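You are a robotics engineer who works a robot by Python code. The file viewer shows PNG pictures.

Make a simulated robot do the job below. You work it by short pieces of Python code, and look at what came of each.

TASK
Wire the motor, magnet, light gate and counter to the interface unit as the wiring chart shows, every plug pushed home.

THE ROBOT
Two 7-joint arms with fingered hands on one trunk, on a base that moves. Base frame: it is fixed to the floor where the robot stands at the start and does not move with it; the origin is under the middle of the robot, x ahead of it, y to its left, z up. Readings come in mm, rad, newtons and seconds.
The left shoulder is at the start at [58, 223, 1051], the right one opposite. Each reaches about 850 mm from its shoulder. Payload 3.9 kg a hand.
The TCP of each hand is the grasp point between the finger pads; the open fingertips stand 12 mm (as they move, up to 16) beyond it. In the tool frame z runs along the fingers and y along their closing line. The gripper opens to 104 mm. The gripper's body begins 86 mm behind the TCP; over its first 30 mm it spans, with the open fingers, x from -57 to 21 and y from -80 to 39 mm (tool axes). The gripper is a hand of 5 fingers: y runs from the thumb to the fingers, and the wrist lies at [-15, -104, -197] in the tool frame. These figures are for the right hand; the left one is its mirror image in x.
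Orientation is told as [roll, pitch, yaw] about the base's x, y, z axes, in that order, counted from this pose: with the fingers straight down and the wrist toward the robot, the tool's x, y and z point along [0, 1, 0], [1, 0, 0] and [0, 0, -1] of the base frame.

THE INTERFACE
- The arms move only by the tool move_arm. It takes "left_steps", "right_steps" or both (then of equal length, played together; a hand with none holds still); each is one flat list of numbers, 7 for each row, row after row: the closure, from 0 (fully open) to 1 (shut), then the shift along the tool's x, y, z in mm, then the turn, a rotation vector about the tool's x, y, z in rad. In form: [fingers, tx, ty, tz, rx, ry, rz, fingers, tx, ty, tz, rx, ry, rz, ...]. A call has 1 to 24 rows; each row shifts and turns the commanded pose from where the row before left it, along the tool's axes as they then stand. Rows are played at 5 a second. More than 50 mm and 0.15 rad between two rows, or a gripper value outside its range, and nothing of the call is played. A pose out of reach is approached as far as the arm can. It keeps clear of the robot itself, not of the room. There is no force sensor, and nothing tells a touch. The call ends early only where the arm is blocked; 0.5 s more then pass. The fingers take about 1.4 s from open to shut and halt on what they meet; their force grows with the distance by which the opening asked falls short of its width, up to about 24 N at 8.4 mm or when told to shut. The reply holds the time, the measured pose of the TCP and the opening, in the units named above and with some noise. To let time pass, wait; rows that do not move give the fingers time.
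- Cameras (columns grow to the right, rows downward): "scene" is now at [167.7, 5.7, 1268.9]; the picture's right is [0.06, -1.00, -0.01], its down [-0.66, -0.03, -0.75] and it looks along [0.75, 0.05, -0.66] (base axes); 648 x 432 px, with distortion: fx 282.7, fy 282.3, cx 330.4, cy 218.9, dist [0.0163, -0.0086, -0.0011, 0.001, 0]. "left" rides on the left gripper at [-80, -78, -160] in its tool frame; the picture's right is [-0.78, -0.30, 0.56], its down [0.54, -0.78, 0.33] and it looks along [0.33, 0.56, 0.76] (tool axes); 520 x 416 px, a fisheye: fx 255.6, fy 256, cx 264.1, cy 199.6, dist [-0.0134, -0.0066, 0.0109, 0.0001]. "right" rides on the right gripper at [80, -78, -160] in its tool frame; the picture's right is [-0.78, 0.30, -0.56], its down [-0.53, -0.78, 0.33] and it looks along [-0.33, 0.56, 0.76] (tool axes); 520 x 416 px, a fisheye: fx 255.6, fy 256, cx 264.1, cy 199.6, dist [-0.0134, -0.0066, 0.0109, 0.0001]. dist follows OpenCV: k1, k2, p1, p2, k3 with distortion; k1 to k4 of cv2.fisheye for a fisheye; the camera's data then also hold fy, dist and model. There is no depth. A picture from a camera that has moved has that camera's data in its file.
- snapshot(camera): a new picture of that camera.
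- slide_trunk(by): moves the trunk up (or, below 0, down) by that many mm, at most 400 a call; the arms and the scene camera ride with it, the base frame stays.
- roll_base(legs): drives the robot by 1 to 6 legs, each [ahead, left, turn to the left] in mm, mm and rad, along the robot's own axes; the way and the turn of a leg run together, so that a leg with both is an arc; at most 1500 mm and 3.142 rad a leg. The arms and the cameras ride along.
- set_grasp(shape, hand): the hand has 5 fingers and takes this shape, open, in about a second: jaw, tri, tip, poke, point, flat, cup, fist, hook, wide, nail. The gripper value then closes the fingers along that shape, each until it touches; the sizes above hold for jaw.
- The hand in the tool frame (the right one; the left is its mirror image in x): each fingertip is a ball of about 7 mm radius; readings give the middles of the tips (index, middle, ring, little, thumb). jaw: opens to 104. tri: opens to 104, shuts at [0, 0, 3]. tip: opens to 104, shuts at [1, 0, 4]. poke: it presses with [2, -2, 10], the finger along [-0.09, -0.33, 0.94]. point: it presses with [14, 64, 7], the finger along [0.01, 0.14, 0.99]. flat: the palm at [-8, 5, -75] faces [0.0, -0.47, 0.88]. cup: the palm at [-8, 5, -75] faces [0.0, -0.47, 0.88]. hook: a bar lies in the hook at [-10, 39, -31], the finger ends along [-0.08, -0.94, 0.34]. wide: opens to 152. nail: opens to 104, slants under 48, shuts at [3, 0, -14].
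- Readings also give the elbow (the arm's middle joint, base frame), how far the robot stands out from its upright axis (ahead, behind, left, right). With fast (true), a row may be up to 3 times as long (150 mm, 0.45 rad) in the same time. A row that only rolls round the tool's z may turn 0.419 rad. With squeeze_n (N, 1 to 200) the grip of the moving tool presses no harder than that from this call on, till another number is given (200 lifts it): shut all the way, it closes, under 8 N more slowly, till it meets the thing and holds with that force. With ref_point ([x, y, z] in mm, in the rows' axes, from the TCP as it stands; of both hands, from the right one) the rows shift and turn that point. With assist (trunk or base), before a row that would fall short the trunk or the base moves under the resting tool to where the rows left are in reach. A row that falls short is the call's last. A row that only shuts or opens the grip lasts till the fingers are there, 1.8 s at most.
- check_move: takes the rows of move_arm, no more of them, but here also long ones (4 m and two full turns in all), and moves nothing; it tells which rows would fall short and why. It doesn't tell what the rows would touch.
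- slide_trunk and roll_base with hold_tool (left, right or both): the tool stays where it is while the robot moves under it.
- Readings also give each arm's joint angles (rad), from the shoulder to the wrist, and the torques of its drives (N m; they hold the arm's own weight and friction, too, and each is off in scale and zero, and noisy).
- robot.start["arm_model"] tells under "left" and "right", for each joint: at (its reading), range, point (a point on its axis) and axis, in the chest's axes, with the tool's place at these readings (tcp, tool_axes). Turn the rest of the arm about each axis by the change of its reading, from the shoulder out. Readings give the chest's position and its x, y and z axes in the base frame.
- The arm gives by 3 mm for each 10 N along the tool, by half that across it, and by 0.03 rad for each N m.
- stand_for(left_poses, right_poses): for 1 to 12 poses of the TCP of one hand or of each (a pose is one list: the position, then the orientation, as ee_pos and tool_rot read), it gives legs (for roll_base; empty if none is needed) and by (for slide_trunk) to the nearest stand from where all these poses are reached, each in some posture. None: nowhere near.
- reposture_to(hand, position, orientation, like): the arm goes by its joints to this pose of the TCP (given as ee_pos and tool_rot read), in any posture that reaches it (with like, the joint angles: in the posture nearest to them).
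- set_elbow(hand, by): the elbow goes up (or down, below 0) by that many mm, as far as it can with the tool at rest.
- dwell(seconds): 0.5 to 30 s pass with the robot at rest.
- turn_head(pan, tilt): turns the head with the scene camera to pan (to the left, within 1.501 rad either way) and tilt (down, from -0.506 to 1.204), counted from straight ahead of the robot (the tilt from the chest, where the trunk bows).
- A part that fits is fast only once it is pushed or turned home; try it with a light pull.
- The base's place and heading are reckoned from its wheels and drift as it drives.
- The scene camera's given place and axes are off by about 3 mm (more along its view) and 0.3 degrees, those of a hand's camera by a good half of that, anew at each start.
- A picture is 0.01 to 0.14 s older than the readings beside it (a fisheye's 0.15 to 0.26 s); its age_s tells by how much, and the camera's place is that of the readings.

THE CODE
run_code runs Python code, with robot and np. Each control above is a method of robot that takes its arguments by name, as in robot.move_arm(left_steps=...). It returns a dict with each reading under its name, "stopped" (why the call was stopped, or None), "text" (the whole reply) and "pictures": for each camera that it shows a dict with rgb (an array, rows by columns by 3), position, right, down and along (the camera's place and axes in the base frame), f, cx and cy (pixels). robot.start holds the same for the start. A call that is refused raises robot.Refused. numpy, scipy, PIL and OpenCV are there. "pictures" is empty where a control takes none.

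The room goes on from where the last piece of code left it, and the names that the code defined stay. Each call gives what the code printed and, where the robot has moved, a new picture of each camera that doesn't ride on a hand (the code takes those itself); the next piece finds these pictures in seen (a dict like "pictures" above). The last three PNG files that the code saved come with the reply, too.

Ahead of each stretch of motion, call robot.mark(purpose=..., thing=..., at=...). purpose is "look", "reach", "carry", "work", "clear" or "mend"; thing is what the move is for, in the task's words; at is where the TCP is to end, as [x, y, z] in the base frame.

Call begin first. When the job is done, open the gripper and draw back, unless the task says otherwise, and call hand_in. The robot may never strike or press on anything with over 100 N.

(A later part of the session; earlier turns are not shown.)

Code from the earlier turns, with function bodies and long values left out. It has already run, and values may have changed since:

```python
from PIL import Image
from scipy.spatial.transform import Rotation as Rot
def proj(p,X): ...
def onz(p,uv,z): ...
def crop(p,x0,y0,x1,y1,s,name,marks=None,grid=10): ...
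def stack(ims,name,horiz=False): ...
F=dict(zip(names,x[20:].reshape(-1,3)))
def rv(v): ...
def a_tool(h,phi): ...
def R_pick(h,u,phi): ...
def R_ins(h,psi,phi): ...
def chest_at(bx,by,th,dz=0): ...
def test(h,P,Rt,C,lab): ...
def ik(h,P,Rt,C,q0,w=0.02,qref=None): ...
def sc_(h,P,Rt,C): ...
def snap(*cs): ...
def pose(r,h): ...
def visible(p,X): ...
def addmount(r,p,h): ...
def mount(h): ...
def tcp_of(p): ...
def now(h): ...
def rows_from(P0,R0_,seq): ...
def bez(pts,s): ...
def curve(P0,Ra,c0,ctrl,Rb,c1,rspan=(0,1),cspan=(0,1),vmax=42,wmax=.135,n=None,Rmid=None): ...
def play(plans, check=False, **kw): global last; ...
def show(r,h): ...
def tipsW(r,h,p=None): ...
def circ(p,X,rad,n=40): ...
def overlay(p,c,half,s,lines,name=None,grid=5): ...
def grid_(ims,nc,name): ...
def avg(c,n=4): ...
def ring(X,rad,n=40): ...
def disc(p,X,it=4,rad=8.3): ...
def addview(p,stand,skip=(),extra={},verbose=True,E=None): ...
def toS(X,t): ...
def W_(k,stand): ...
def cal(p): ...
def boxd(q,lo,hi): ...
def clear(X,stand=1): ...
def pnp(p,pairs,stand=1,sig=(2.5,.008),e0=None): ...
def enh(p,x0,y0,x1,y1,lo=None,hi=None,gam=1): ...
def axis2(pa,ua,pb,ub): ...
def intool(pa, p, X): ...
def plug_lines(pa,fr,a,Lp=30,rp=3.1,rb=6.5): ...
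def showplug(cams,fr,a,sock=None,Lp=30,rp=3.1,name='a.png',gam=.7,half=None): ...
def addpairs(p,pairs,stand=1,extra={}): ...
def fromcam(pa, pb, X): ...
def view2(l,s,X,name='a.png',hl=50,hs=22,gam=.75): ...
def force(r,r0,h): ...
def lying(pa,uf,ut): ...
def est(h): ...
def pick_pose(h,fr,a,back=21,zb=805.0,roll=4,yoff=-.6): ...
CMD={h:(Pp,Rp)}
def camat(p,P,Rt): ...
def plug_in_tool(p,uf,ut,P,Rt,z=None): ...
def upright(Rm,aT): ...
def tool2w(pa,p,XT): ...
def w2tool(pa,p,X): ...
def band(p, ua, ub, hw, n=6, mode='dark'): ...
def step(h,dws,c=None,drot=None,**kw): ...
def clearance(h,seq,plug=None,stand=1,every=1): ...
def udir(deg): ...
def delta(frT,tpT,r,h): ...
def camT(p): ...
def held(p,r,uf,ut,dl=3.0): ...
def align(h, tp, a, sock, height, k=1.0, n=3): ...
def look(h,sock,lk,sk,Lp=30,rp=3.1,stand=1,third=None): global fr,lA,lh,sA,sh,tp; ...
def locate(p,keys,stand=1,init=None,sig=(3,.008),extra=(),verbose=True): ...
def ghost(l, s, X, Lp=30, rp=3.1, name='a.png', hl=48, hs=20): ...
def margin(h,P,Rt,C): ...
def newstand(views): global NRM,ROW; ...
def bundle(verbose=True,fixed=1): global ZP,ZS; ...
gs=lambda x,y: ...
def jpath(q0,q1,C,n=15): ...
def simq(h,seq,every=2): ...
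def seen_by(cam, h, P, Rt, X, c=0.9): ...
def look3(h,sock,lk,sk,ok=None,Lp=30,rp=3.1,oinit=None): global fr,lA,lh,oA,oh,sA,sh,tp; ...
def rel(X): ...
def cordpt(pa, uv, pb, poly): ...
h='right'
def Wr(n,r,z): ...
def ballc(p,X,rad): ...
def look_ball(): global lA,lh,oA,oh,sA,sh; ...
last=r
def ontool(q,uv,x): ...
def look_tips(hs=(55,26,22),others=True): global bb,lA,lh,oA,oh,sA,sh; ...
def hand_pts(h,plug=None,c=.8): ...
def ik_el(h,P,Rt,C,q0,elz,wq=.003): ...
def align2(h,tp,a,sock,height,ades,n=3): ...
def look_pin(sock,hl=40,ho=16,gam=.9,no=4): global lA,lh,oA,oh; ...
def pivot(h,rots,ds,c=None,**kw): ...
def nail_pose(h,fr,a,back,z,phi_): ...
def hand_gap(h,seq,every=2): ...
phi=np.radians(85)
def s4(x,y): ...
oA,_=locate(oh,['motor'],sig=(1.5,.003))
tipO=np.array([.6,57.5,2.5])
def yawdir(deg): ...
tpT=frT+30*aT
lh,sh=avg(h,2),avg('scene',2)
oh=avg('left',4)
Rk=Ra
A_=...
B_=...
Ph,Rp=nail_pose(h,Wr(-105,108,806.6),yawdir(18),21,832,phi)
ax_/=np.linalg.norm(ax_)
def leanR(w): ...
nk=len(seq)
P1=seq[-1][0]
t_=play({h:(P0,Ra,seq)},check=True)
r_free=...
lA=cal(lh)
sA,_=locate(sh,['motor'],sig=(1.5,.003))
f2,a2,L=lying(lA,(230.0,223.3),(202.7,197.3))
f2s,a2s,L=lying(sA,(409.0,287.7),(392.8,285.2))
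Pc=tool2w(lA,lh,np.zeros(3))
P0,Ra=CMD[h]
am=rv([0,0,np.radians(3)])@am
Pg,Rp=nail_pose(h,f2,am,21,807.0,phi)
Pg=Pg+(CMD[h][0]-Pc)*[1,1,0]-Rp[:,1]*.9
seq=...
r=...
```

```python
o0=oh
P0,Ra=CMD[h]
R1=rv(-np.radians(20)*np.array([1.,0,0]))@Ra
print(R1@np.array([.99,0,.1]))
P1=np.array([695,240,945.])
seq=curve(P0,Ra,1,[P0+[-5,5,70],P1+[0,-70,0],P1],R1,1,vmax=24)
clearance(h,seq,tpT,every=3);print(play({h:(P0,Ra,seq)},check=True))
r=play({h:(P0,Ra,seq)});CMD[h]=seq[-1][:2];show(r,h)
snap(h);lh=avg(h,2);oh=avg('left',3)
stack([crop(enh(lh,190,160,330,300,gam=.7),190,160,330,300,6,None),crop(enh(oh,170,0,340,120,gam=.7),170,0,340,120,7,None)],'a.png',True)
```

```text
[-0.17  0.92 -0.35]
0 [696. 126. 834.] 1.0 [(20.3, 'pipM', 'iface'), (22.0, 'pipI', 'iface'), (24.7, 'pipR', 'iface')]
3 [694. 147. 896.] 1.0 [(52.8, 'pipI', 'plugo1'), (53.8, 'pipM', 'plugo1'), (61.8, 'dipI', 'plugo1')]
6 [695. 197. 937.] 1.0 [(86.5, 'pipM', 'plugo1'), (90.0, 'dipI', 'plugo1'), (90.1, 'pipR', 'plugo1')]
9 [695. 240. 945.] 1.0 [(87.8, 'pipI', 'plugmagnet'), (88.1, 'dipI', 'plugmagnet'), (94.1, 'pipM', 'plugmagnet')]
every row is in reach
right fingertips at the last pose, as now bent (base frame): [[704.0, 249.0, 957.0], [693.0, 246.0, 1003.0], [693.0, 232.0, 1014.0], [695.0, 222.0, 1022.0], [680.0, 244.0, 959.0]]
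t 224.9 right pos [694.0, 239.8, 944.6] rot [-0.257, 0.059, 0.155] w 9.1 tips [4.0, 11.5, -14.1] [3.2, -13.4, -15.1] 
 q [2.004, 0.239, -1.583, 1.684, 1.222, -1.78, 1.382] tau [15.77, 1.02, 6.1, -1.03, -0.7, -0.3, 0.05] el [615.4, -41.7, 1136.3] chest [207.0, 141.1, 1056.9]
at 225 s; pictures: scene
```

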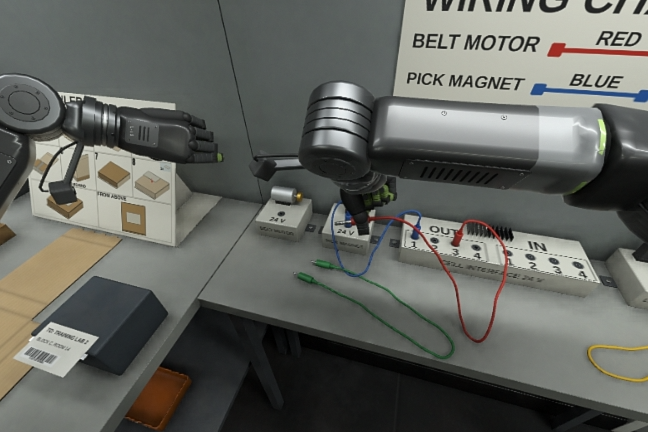

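```python
stack([crop(enh(lh,190,160,330,300,gam=.7),190,160,330,300,6,None),crop(enh(oh,170,0,340,120,gam=.7),170,0,340,120,7,None)],'b.png',True)
Ri=R_ins(h,np.radians(8),np.radians(78));Pi=F['motor']+[-2,0,11]-Ri@tpT;print(Pi)
P0,Ra=CMD[h]
seq=curve(P0,Ra,1,[np.array(x,float) for x in [(700,310,965),(740,410,985),(780,452,955)]]+[Pi],Ri,1,rspan=(0.0,.9),wmax=.11,vmax=24)
print(len(seq));clearance(h,seq,tpT,every=2);simq(h,seq,4);print(hand_gap(h,seq))
print(play({h:(P0,Ra,seq)},check=True))
```

```text
[794.13 456.77 907.19]
20
0 [696. 247. 947.] 1.0 [(87.0, 'dipI', 'plugmagnet'), (88.2, 'pipI', 'plugmagnet'), (92.9, 'pipM', 'plugmagnet')]
2 [701. 277. 955.] 1.0 [(88.4, 'dipI', 'plugmagnet'), (94.4, 'tipI', 'plugmagnet'), (95.4, 'pipM', 'plugmagnet')]
4 [709. 309. 961.] 1.0 [(95.7, 'dipI', 'plugmagnet'), (96.8, 'tipI', 'plugmagnet'), (105.3, 'pipM', 'plugmagnet')]
6 [720. 341. 965.] 1.0 [(105.5, 'tipI', 'plugmagnet'), (106.8, 'pipR', 'wall'), (107.2, 'pin', 'motor')]
8 [732. 370. 966.] 1.0 [(95.2, 'pin', 'motor'), (101.4, 'pipR', 'wall'), (102.5, 'pipM', 'wall')]
10 [745. 396. 964.] 1.0 [(82.5, 'pin', 'motor'), (92.6, 'tipI', 'motortop'), (93.5, 'dipI', 'motortop')]
12 [758. 418. 958.] 1.0 [(67.7, 'pin', 'motor'), (79.1, 'tipI', 'motortop'), (81.3, 'dipI', 'motortop')]
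14 [771. 436. 948.] 1.0 [(52.4, 'pin', 'motor'), (63.0, 'tipI', 'motortop'), (63.2, 'ipT', 'motortop')]
16 [782. 448. 934.] 1.0 [(35.9, 'pin', 'motor'), (41.7, 'ipT', 'motortop'), (44.4, 'tipT', 'motortop')]
18 [792. 456. 914.] 1.0 [(14.1, 'pin', 'motor'), (18.1, 'ipT', 'motortop'), (21.6, 'tipT', 'motortop')]
19 [794. 457. 907.] 1.0 [(7.6, 'pin', 'motor'), (12.7, 'ipT', 'motortop'), (16.5, 'tipT', 'motortop')]
0 [ 2.01  0.22 -1.6   1.67  1.2  -1.76  1.35] 0.0 [ 615.  -35. 1137.]
4 [ 2.07  0.05 -1.7   1.6   1.01 -1.64  1.12] 0.0 [ 600.   18. 1155.]
8 [ 2.09 -0.06 -1.82  1.53  0.81 -1.44  0.9 ] 0.0 [ 587.   53. 1158.]
12 [ 2.07 -0.11 -1.96  1.47  0.57 -1.17  0.75] 0.0 [ 584.   66. 1151.]
16 [ 2.02 -0.09 -2.11  1.44  0.23 -0.88  0.69] 0.0 [ 592.   61. 1132.]
19 [ 1.95 -0.09 -2.15  1.37  0.06 -0.79  0.71] 0.0 [ 597.   62. 1108.]
[134, 126, 102, 71, 46, 33, 36, 31, 40, 51]
every row is in reach
right fingertips at the last pose, as now bent (base frame): [[778.0, 465.0, 905.0], [738.0, 447.0, 927.0], [735.0, 444.0, 945.0], [734.0, 442.0, 957.0], [780.0, 440.0, 907.0]]
at 225 s; pictures: scene
```

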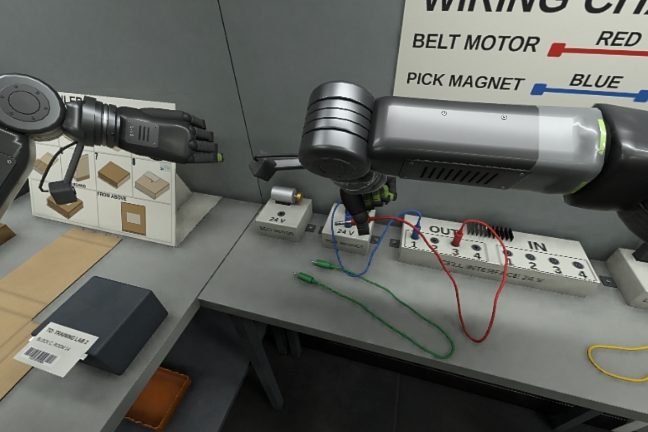

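```python
stack([crop(enh(lh,190,160,330,300,gam=.7),190,160,330,300,5,None),crop(enh(oh,170,0,340,120,gam=.7),170,0,340,120,6,None)],'b.png',True)
```

```text
at 225 s; pictures: b.png
```

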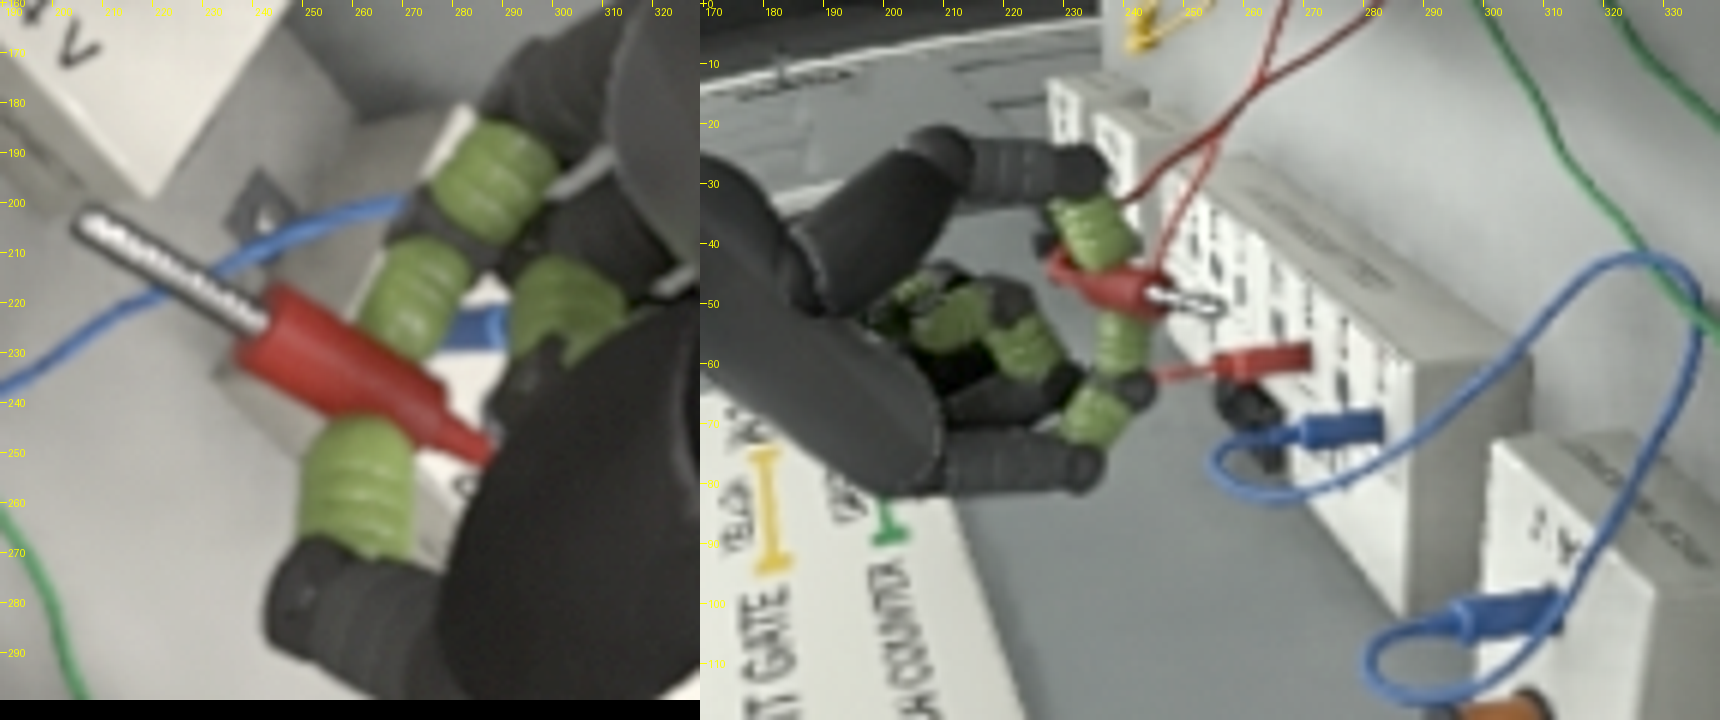

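```python
robot.mark(purpose='carry',thing='second red plug to the belt motor',at=[float(x) for x in Pi])
r=play({h:(P0,Ra,seq)});CMD[h]=seq[-1][:2];show(r,h);r_free=r
look3(h,F['motor'],['motor'],['o2','o4','i1','i2','i3','i4'],['motor'])
Image.fromarray(lh['rgb']).resize((1040,832),Image.BICUBIC).save('c.png')
```

```text
t 229.5 right pos [792.9, 457.1, 905.9] rot [-1.361, 0.005, 1.708] w 8.5 tips [3.5, 9.5, -14.6] [3.2, -13.4, -15.1] 
 q [1.702, 0.019, -1.799, 1.379, 0.019, -0.812, 0.286] tau [17.89, -0.11, 6.46, -0.32, -0.84, -0.34, 0.12] el [612.5, 26.1, 1034.7] chest [207.0, 141.6, 1056.9]
no sockets found
right d [0. 0. 0. 0. 0. 0.] {}
no sockets found
scene d [0. 0. 0. 0. 0. 0.] {}
left d [ 0.76  2.03 -0.08 -1.76  0.94  0.78] {'motor': [0.0, 0.0]}
tip [-1.89  0.29  9.71] front [ 1.24  1.38 39.53]
at 230 s; pictures: scene, a.png, b.png, c.png
```

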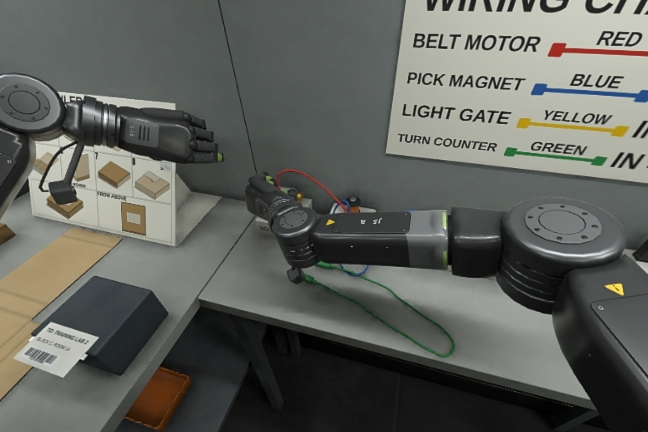

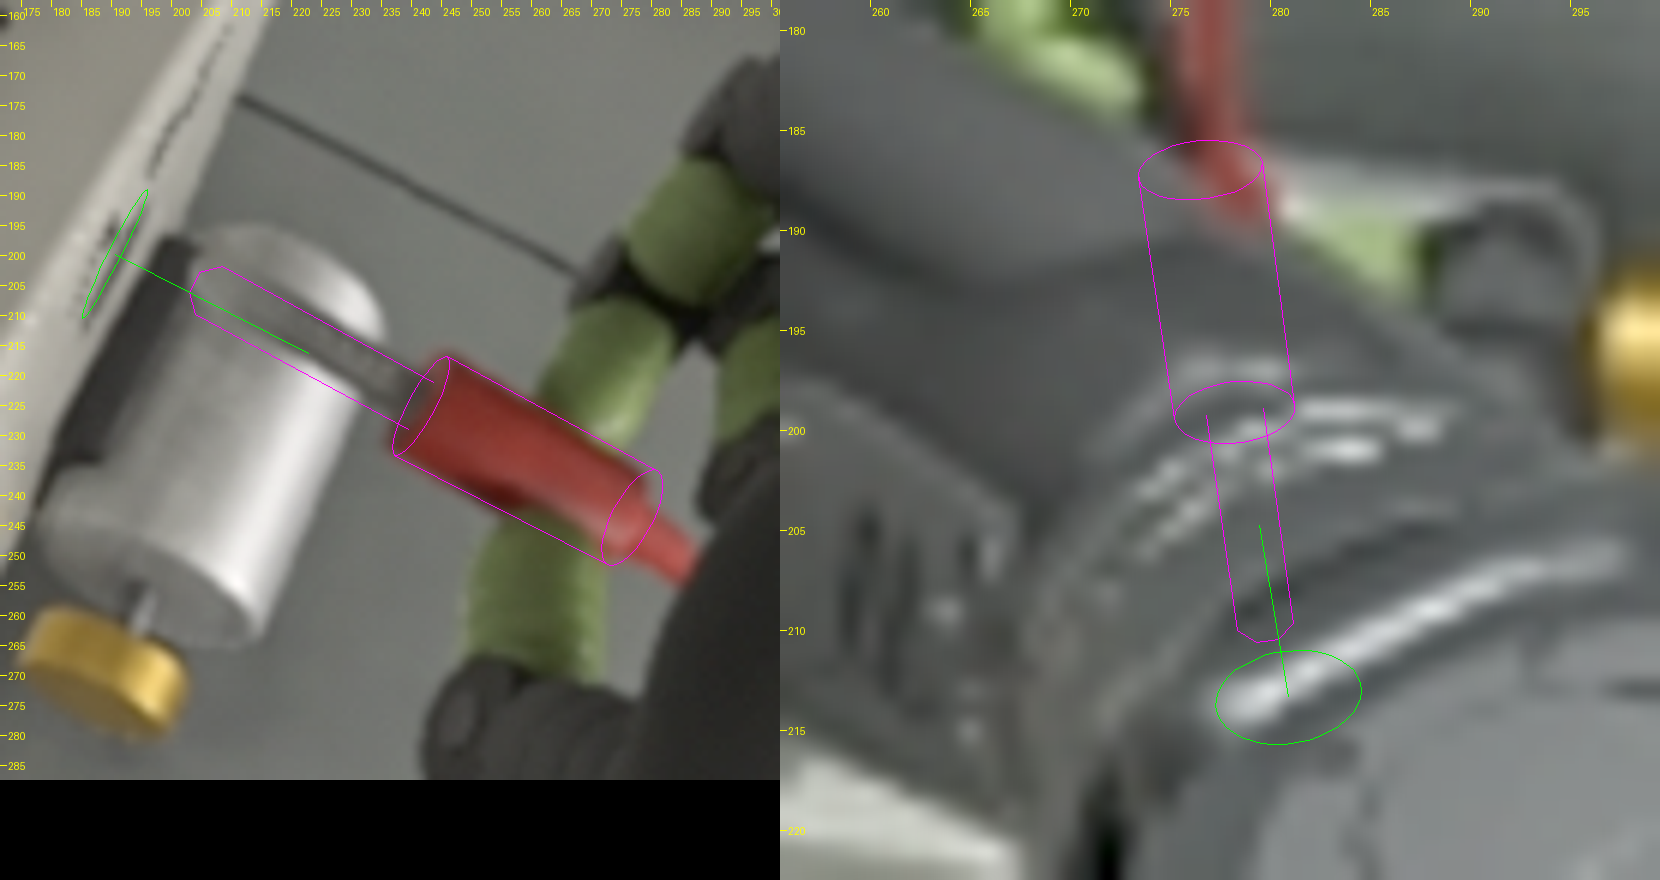

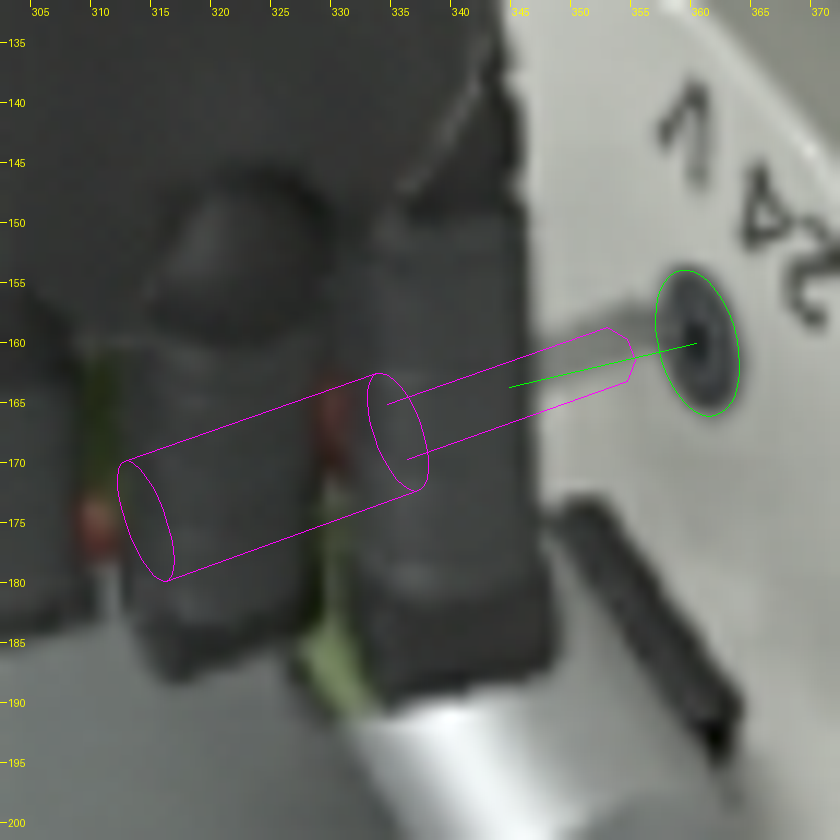

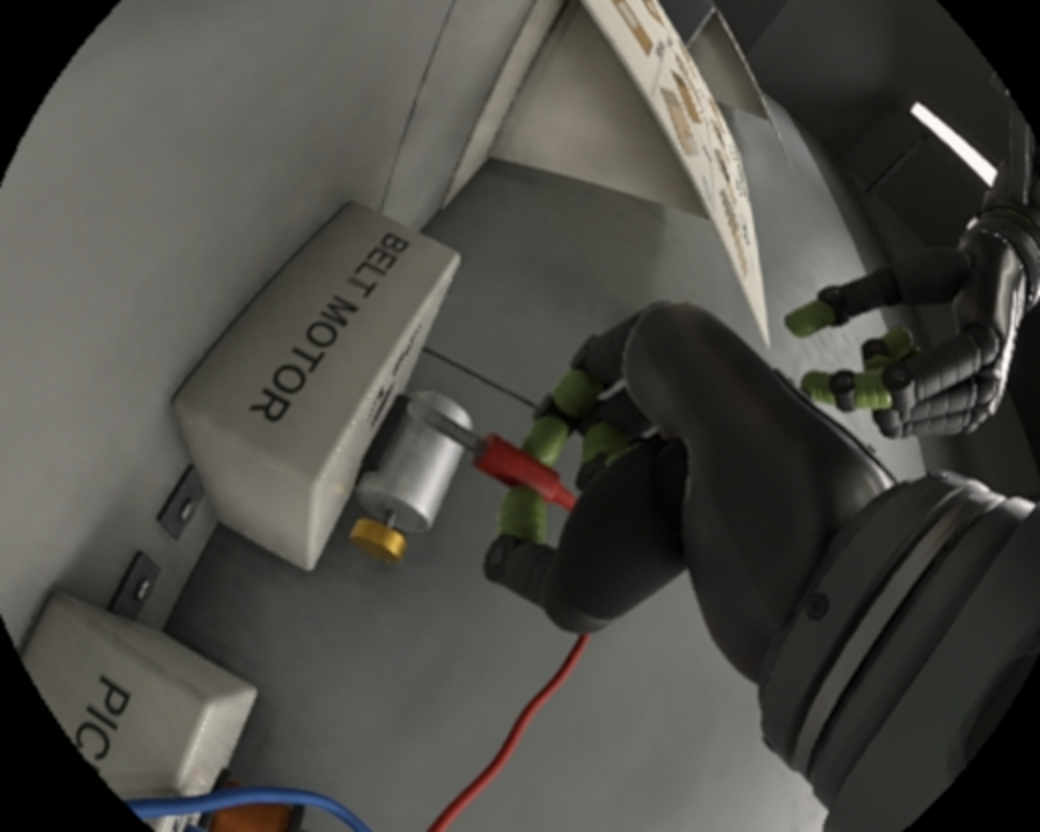

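```python
b_=crop(enh(lh,175,180,245,240,gam=1),175,180,245,240,13,None,grid=5)
c_=crop(enh(oh,342,148,370,172,gam=1),342,148,370,172,32,None,grid=5)
stack([b_,c_],'a.png',True)
```

```text
at 230 s; pictures: a.png
```

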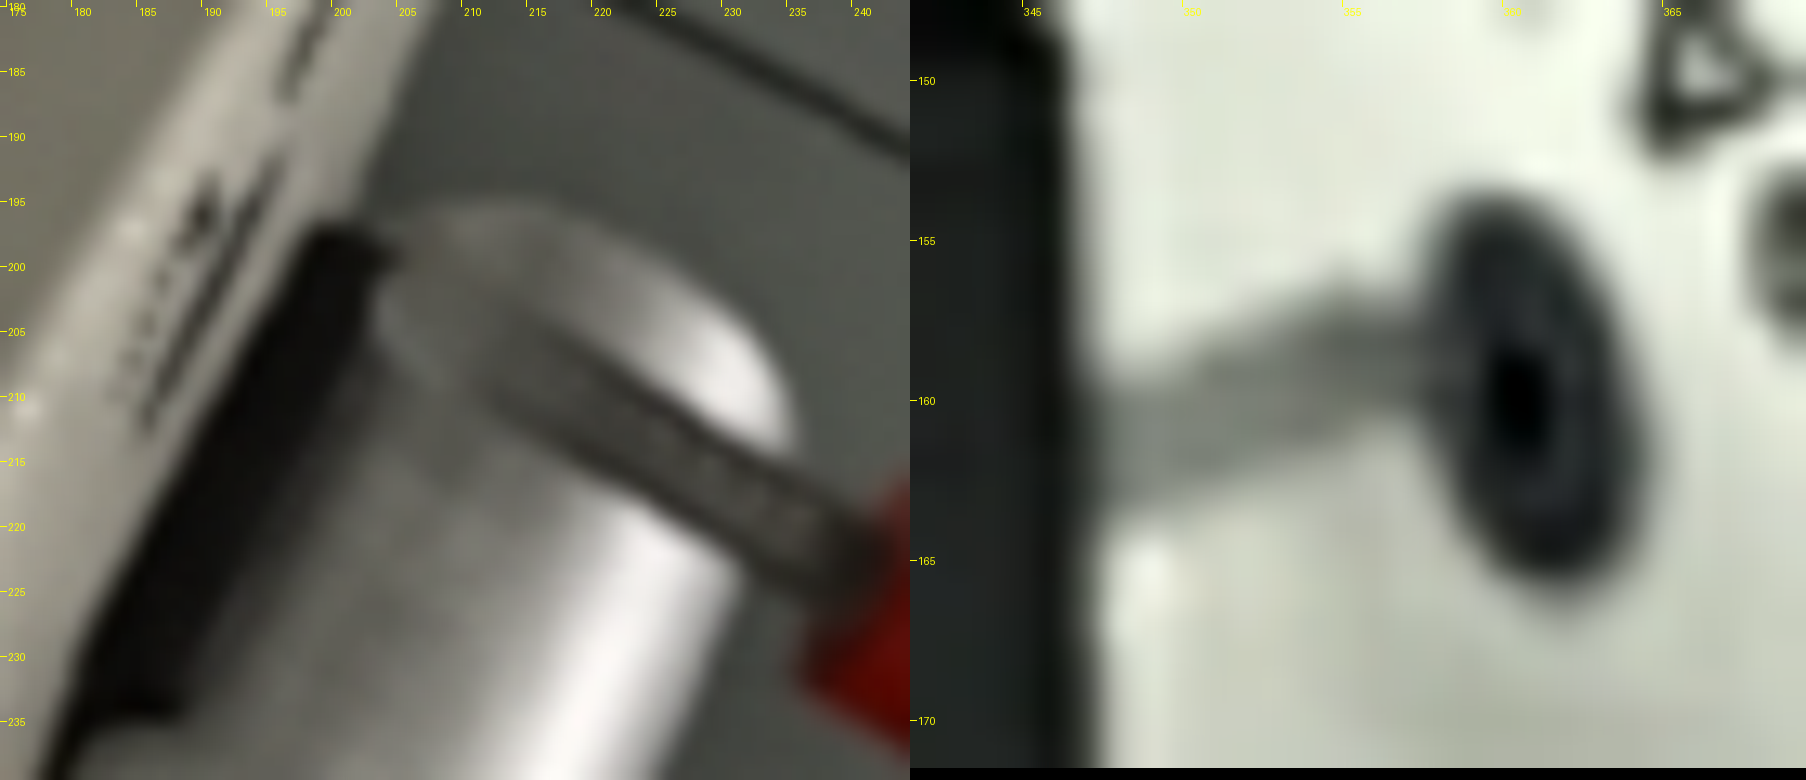

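```python
lA,_=locate(lh,[],extra=[('motor',np.array([190.7,202.2]),.2)])
A_,B_=axis2(lA,[(203.5,201.5),(240.5,223.6)],oA,[(355.0,158.9),(348.0,161.4)])
print(A_-F['motor'],B_-F['motor'],np.linalg.norm(A_-B_),proj(oA,A_),proj(oA,B_))
tp,fr=A_,B_;a=(tp-fr)/np.linalg.norm(tp-fr);print(a, 'ball centre',tp-3*a-F['motor'])
frT,tpT=w2tool(lA,lh,fr),w2tool(lA,lh,tp);aT=(tpT-frT)/np.linalg.norm(tpT-frT);print(frT,tpT,aT,np.degrees(np.arccos(aT[2])),delta(frT,tpT,last,h))
```

```text
right d [-0.01 -1.33  0.01  1.49 -0.01  0.43] {'motor': [-0.0, -0.0]}
[-6.68  0.71  7.9 ] [-2.47  1.27 37.18] 29.58635433828819 [[357.35 158.09]] [[337.79 165.08]]
[-0.14 -0.02 -0.99] ball centre [-6.25  0.77 10.87]
[ 24.16  -2.01 -13.06] [ 53.68  -1.84 -11.04] [1.   0.01 0.07] 86.08051485202517 (array([0.12, 0.6 ]), array([20.65, 21.11]))
at 230 s; pictures: none, as the robot has not moved
```

```python
r=step(h,[[4.2,-.5,-1.5],[2.05,-.27,-3.2]])
snap(h);lh,oh=avg(h,3),avg('left',4);oA,_=locate(oh,['motor'],sig=(1.5,.003))
b_=crop(enh(lh,180,180,245,240,gam=1),180,180,245,240,13,None,grid=5)
c_=crop(enh(oh,342,148,370,172,gam=.8),342,148,370,172,32,None,grid=5)
stack([b_,c_],'a.png',True)
```

```text
moved [ 7.9 -1.  -4.8] asked [ 6.25 -0.77 -4.7 ] lag [ 0.42  0.1  -1.39] F [ 0.39  0.45 -0.17]
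t 230.6 right pos [800.8, 456.1, 901.1] rot [-1.36, 0.004, 1.708] w 8.5 tips [3.5, 9.5, -14.6] [3.2, -13.4, -15.1] 
 q [1.689, 0.019, -1.799, 1.353, 0.007, -0.791, 0.288] tau [18.77, -0.01, 6.45, -0.41, -0.76, -0.28, 0.04] el [614.8, 30.4, 1029.1] chest [205.9, 143.0, 1056.0]
left d [ 0.52  1.49 -0.03 -1.5   0.65  0.66] {'motor': [0.0, 0.0]}
at 231 s; pictures: scene, a.png
```

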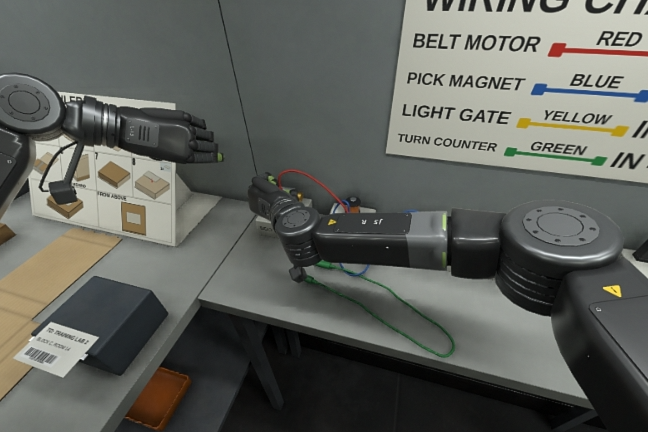

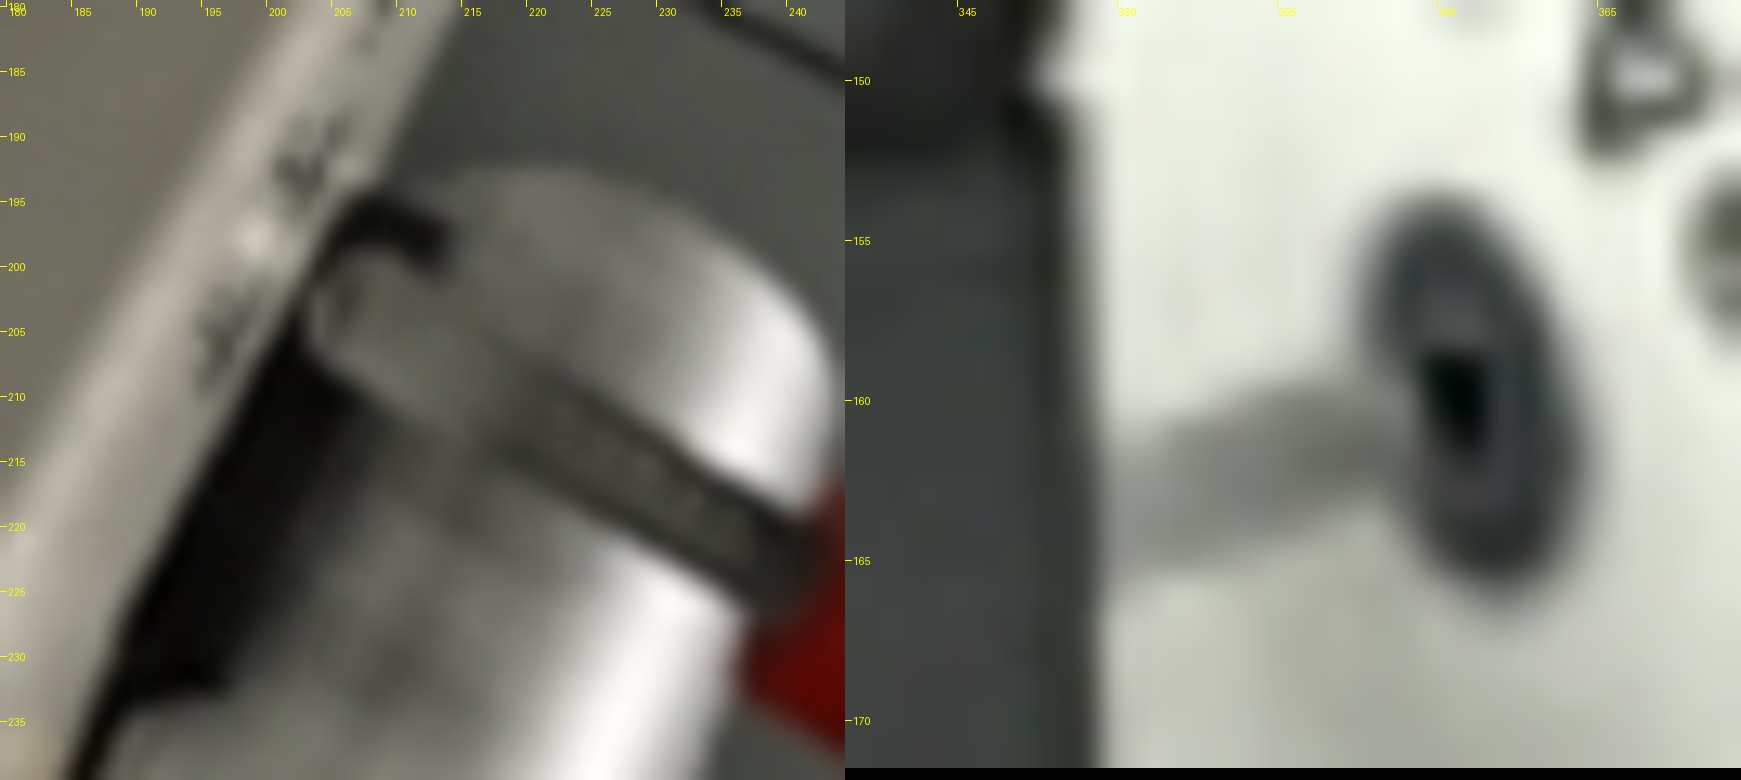

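```python
robot.mark(purpose='work',thing='red plug into the belt motor',at=[float(x) for x in CMD[h][0]+[-7,0,-13]])
r=step(h,[[-.3,.4,-3],[0,0,-3.5],[-2,-.2,-1.6],[-2.7,-.3,-2.2],[-1.8,-.3,-2.7]])
look_pin(F['motor'],55,22)
```

```text
moved [ -7.4  -0.9 -11. ] asked [ -6.8  -0.4 -13. ] lag [-0.18 -0.4   0.61] F [-0.49 -0.57 -2.75]
t 231.9 right pos [793.4, 455.2, 890.1] rot [-1.362, 0.004, 1.708] w 8.5 tips [3.5, 9.5, -14.6] [3.2, -13.4, -15.1] 
 q [1.66, 0.021, -1.799, 1.368, -0.031, -0.81, 0.3] tau [15.41, -0.95, 5.53, -0.24, -0.34, -0.3, 0.24] el [612.9, 28.1, 1021.6] chest [205.5, 142.8, 1056.1]
at 232 s; pictures: scene, a.png
```

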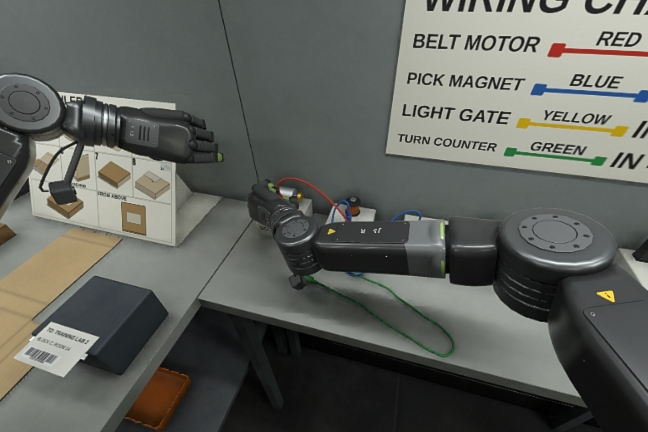

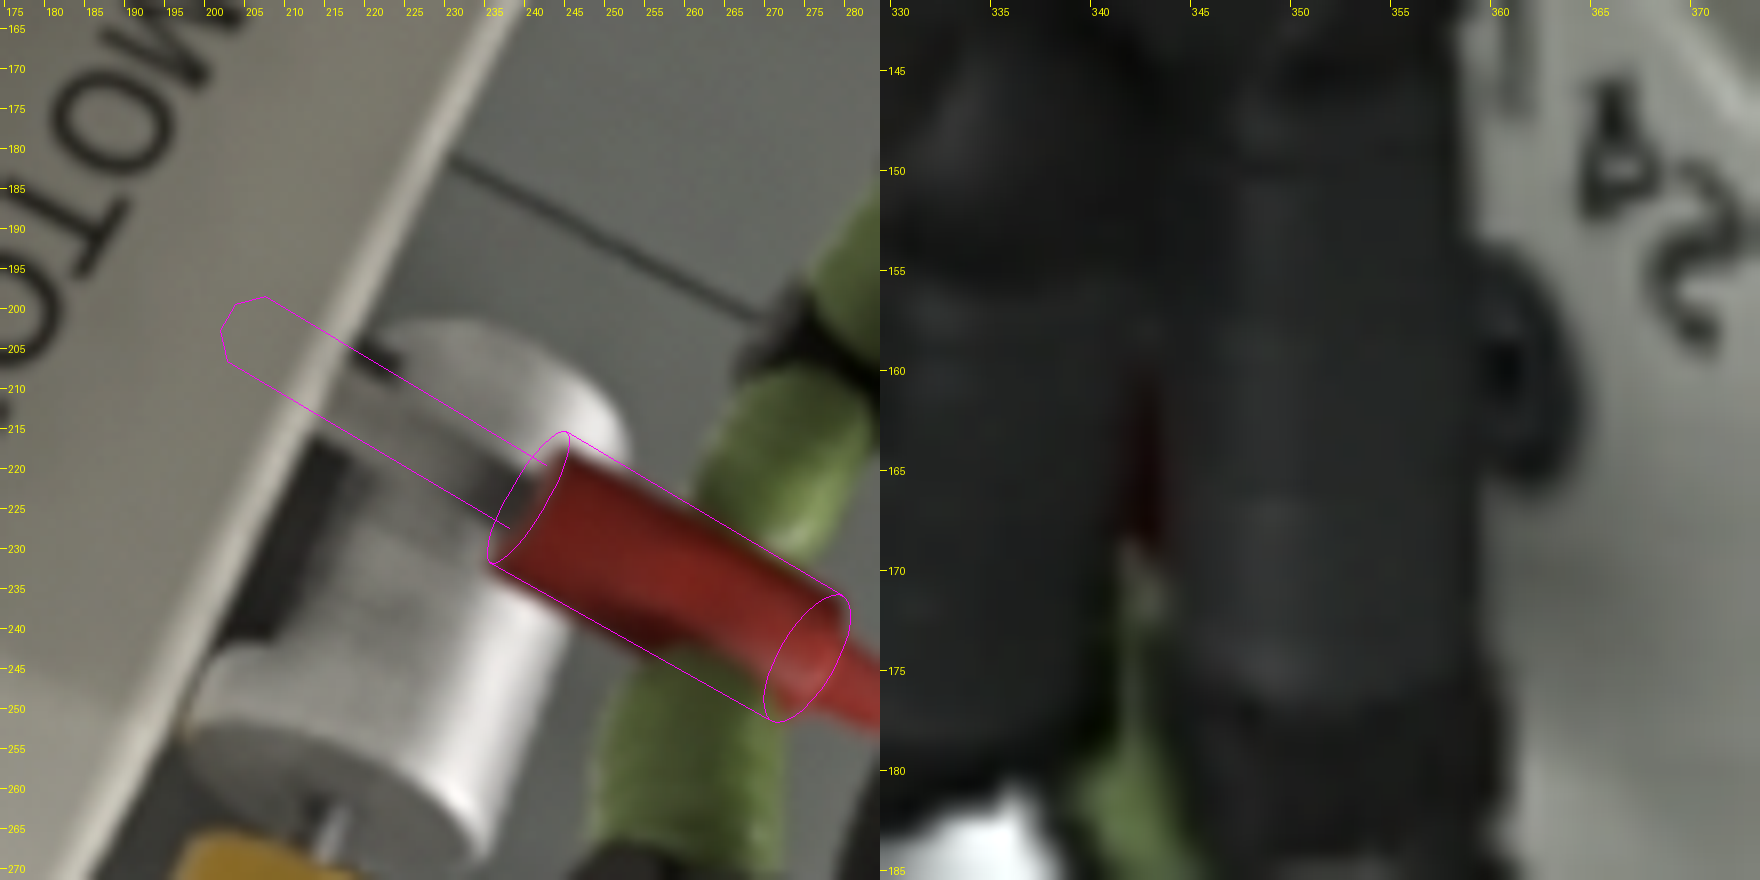

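```python
robot.mark(purpose='work',thing='red plug into the belt motor',at=[float(x) for x in CMD[h][0]+[0,0,-27]])
r=pivot(h,[[0,np.radians(4.5),0]]*2,[[0,0,-.7],[0,0,-.8]])
r=step(h,[[0,0,0],[0,0,-3],[.3,0,-4],[.3,0,-4],[.3,0,-4],[.2,0,-4],[.2,0,-4],[.2,0,-3]],c=1,squeeze_n=200)
look_pin(F['motor'],55,22)
```

```text
moved [-1.7 -1.1 -4.2] lag [-1.75 -1.48  0.  ] F [ 2.27  2.87 -4.68]
t 232.8 right pos [791.7, 454.1, 885.9] rot [-1.202, 0.001, 1.707] w 8.5 tips [3.5, 9.5, -14.6] [3.2, -13.4, -15.1] 
 q [1.717, 0.019, -1.805, 1.349, 0.209, -0.747, 0.26] tau [16.02, 0.32, 5.47, -0.66, -0.21, -0.04, 0.12] el [615.7, 30.8, 1042.2] chest [206.4, 142.2, 1057.9]
moved [  0.1   1.8 -22. ] asked [  1.5   0.  -26. ] lag [-3.15  0.32  4.  ] F [ 1.54 -0.22 -9.25]
t 234.8 right pos [791.8, 455.9, 863.9] rot [-1.204, 0.0, 1.71] w 9.3 tips [3.9, 8.8, -14.8] [1.0, -12.2, -16.4] 
 q [1.662, 0.01, -1.803, 1.316, 0.147, -0.73, 0.276] tau [11.73, 0.57, 2.89, -0.68, 0.52, -0.45, 0.32] el [607.9, 31.0, 1024.4] chest [204.8, 141.6, 1057.5]
at 235 s; pictures: scene, a.png
```

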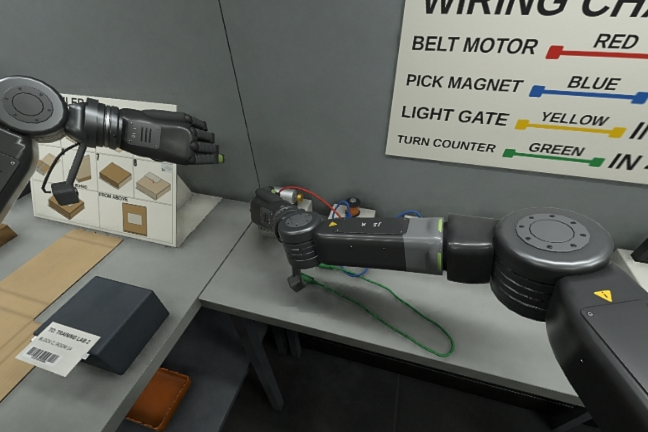

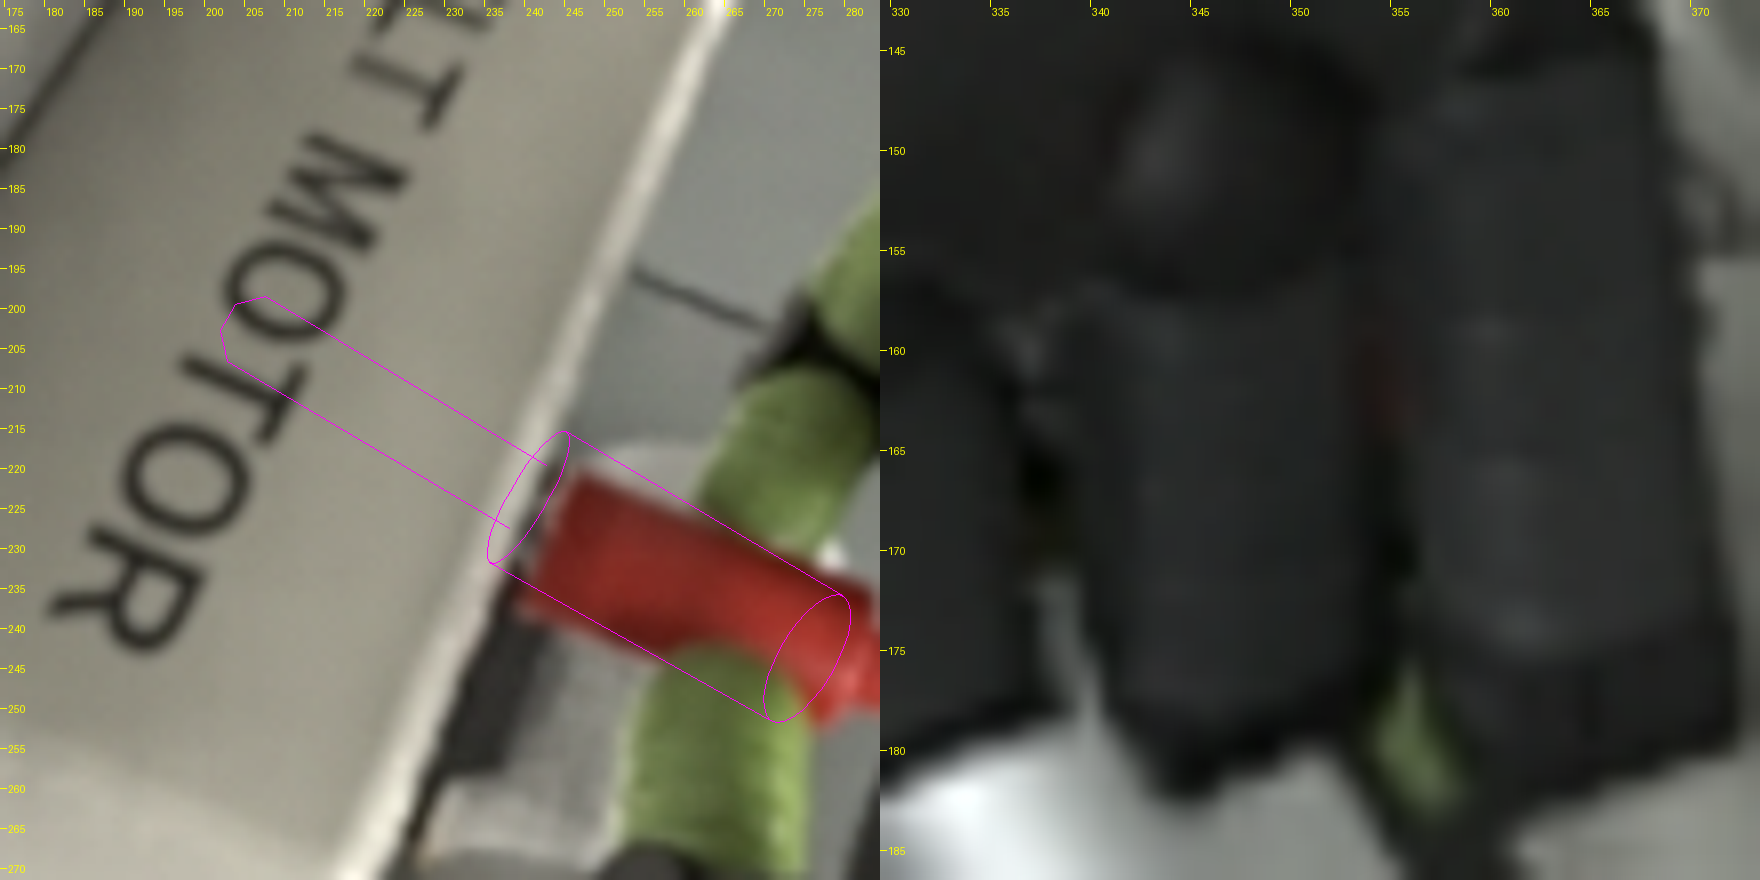

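```python
r=step(h,[[.3,0,-3],[.3,0,-3]])
look_pin(F['motor'],40,22)
```

```text
moved [-0.4  0.  -1.1] asked [ 0.6  0.  -6. ] lag [-4.15  0.32  8.9 ] F [  3.51   2.73 -18.53]
t 235.5 right pos [791.4, 455.9, 862.8] rot [-1.209, -0.004, 1.708] w 9.3 tips [3.9, 8.8, -14.8] [1.0, -12.2, -16.4] 
 q [1.653, 0.009, -1.799, 1.306, 0.136, -0.724, 0.278] tau [7.12, 0.48, 0.07, -0.81, 1.9, -0.01, 0.38] el [610.8, 31.1, 1023.9] chest [202.0, 139.7, 1058.4]
at 236 s; pictures: scene, a.png
```

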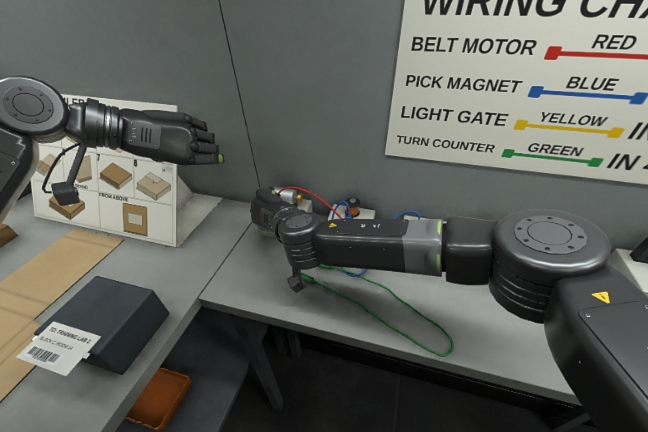

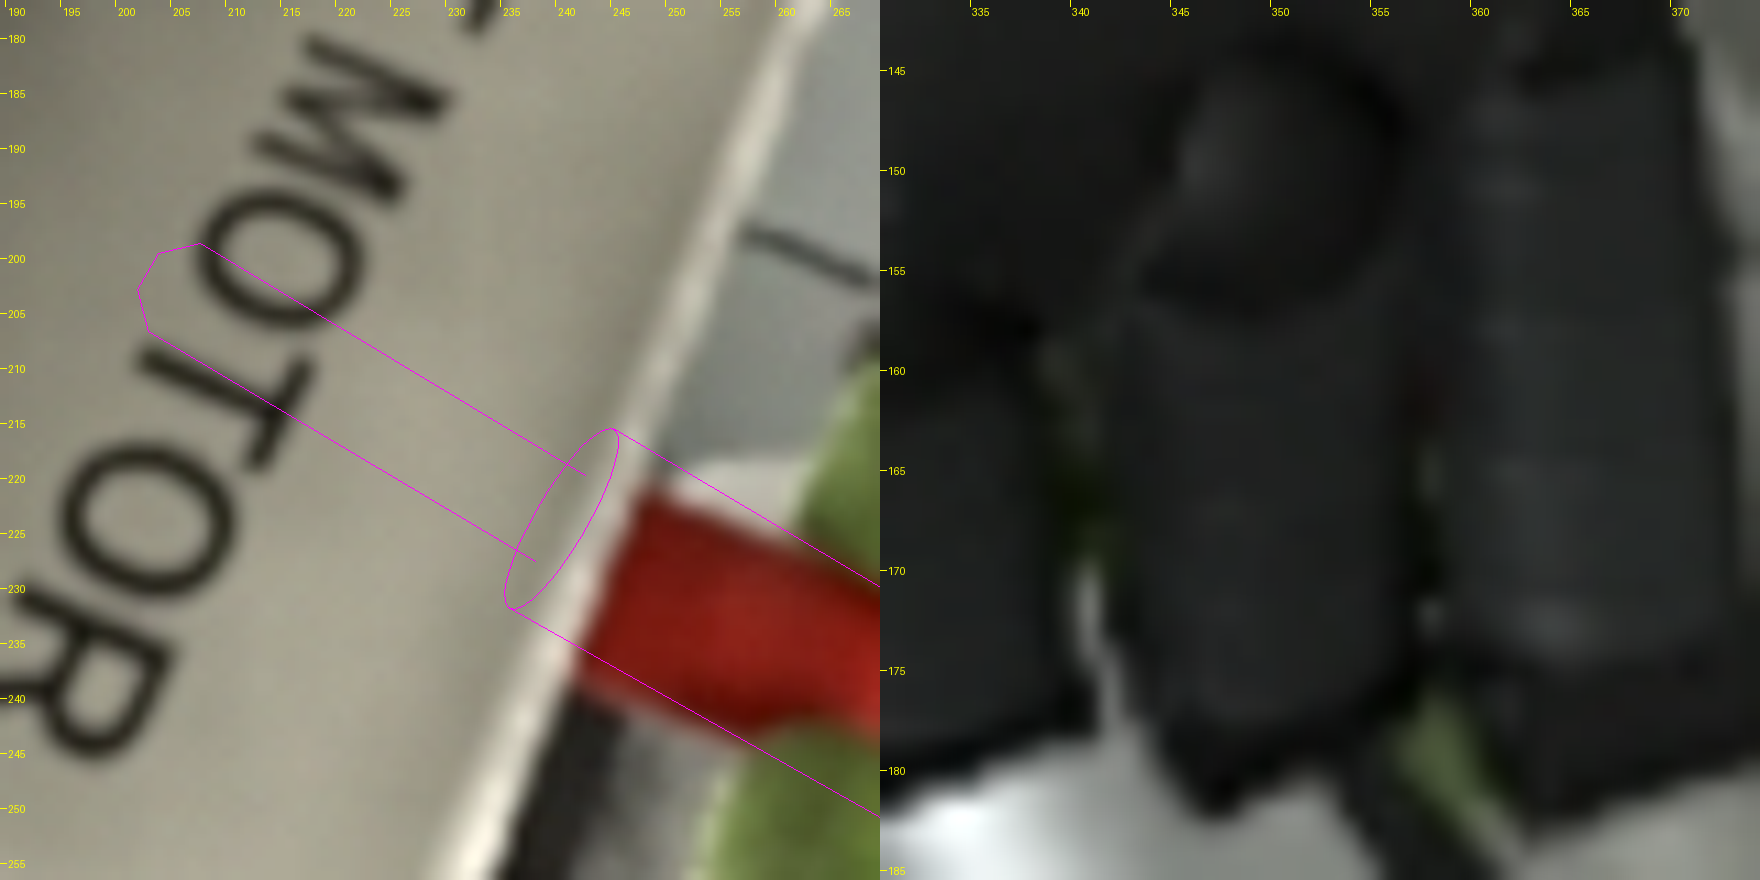

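```python
robot.mark(purpose='work',thing='light pull on the red plug in the belt motor',at=[float(x) for x in CMD[h][0]+[-3,0,12]])
r=step(h,[[-1.5,0,5],[-1.3,0,4.5],[-.3,0,2.7]],squeeze_n=5)
snap(h);lh=avg(h,3)
crop(enh(lh,205,190,300,270,gam=.8),205,190,300,270,10,'a.png')
```

```text
moved [-0.3 -0.5  0.6] asked [-3.1  0.  12.2] lag [-1.35 -0.18 -2.7 ] F [ 0.9   0.57 -0.99]
t 236.6 right pos [791.1, 455.4, 863.4] rot [-1.203, 0.001, 1.707] w 8.9 tips [3.5, 9.8, -14.1] [2.0, -12.5, -15.2] 
 q [1.665, 0.014, -1.799, 1.33, 0.154, -0.74, 0.267] tau [17.37, -0.58, 6.11, -0.65, -0.75, -0.38, 0.11] el [612.4, 29.5, 1027.3] chest [206.2, 141.3, 1058.7]
at 237 s; pictures: scene, a.png
```

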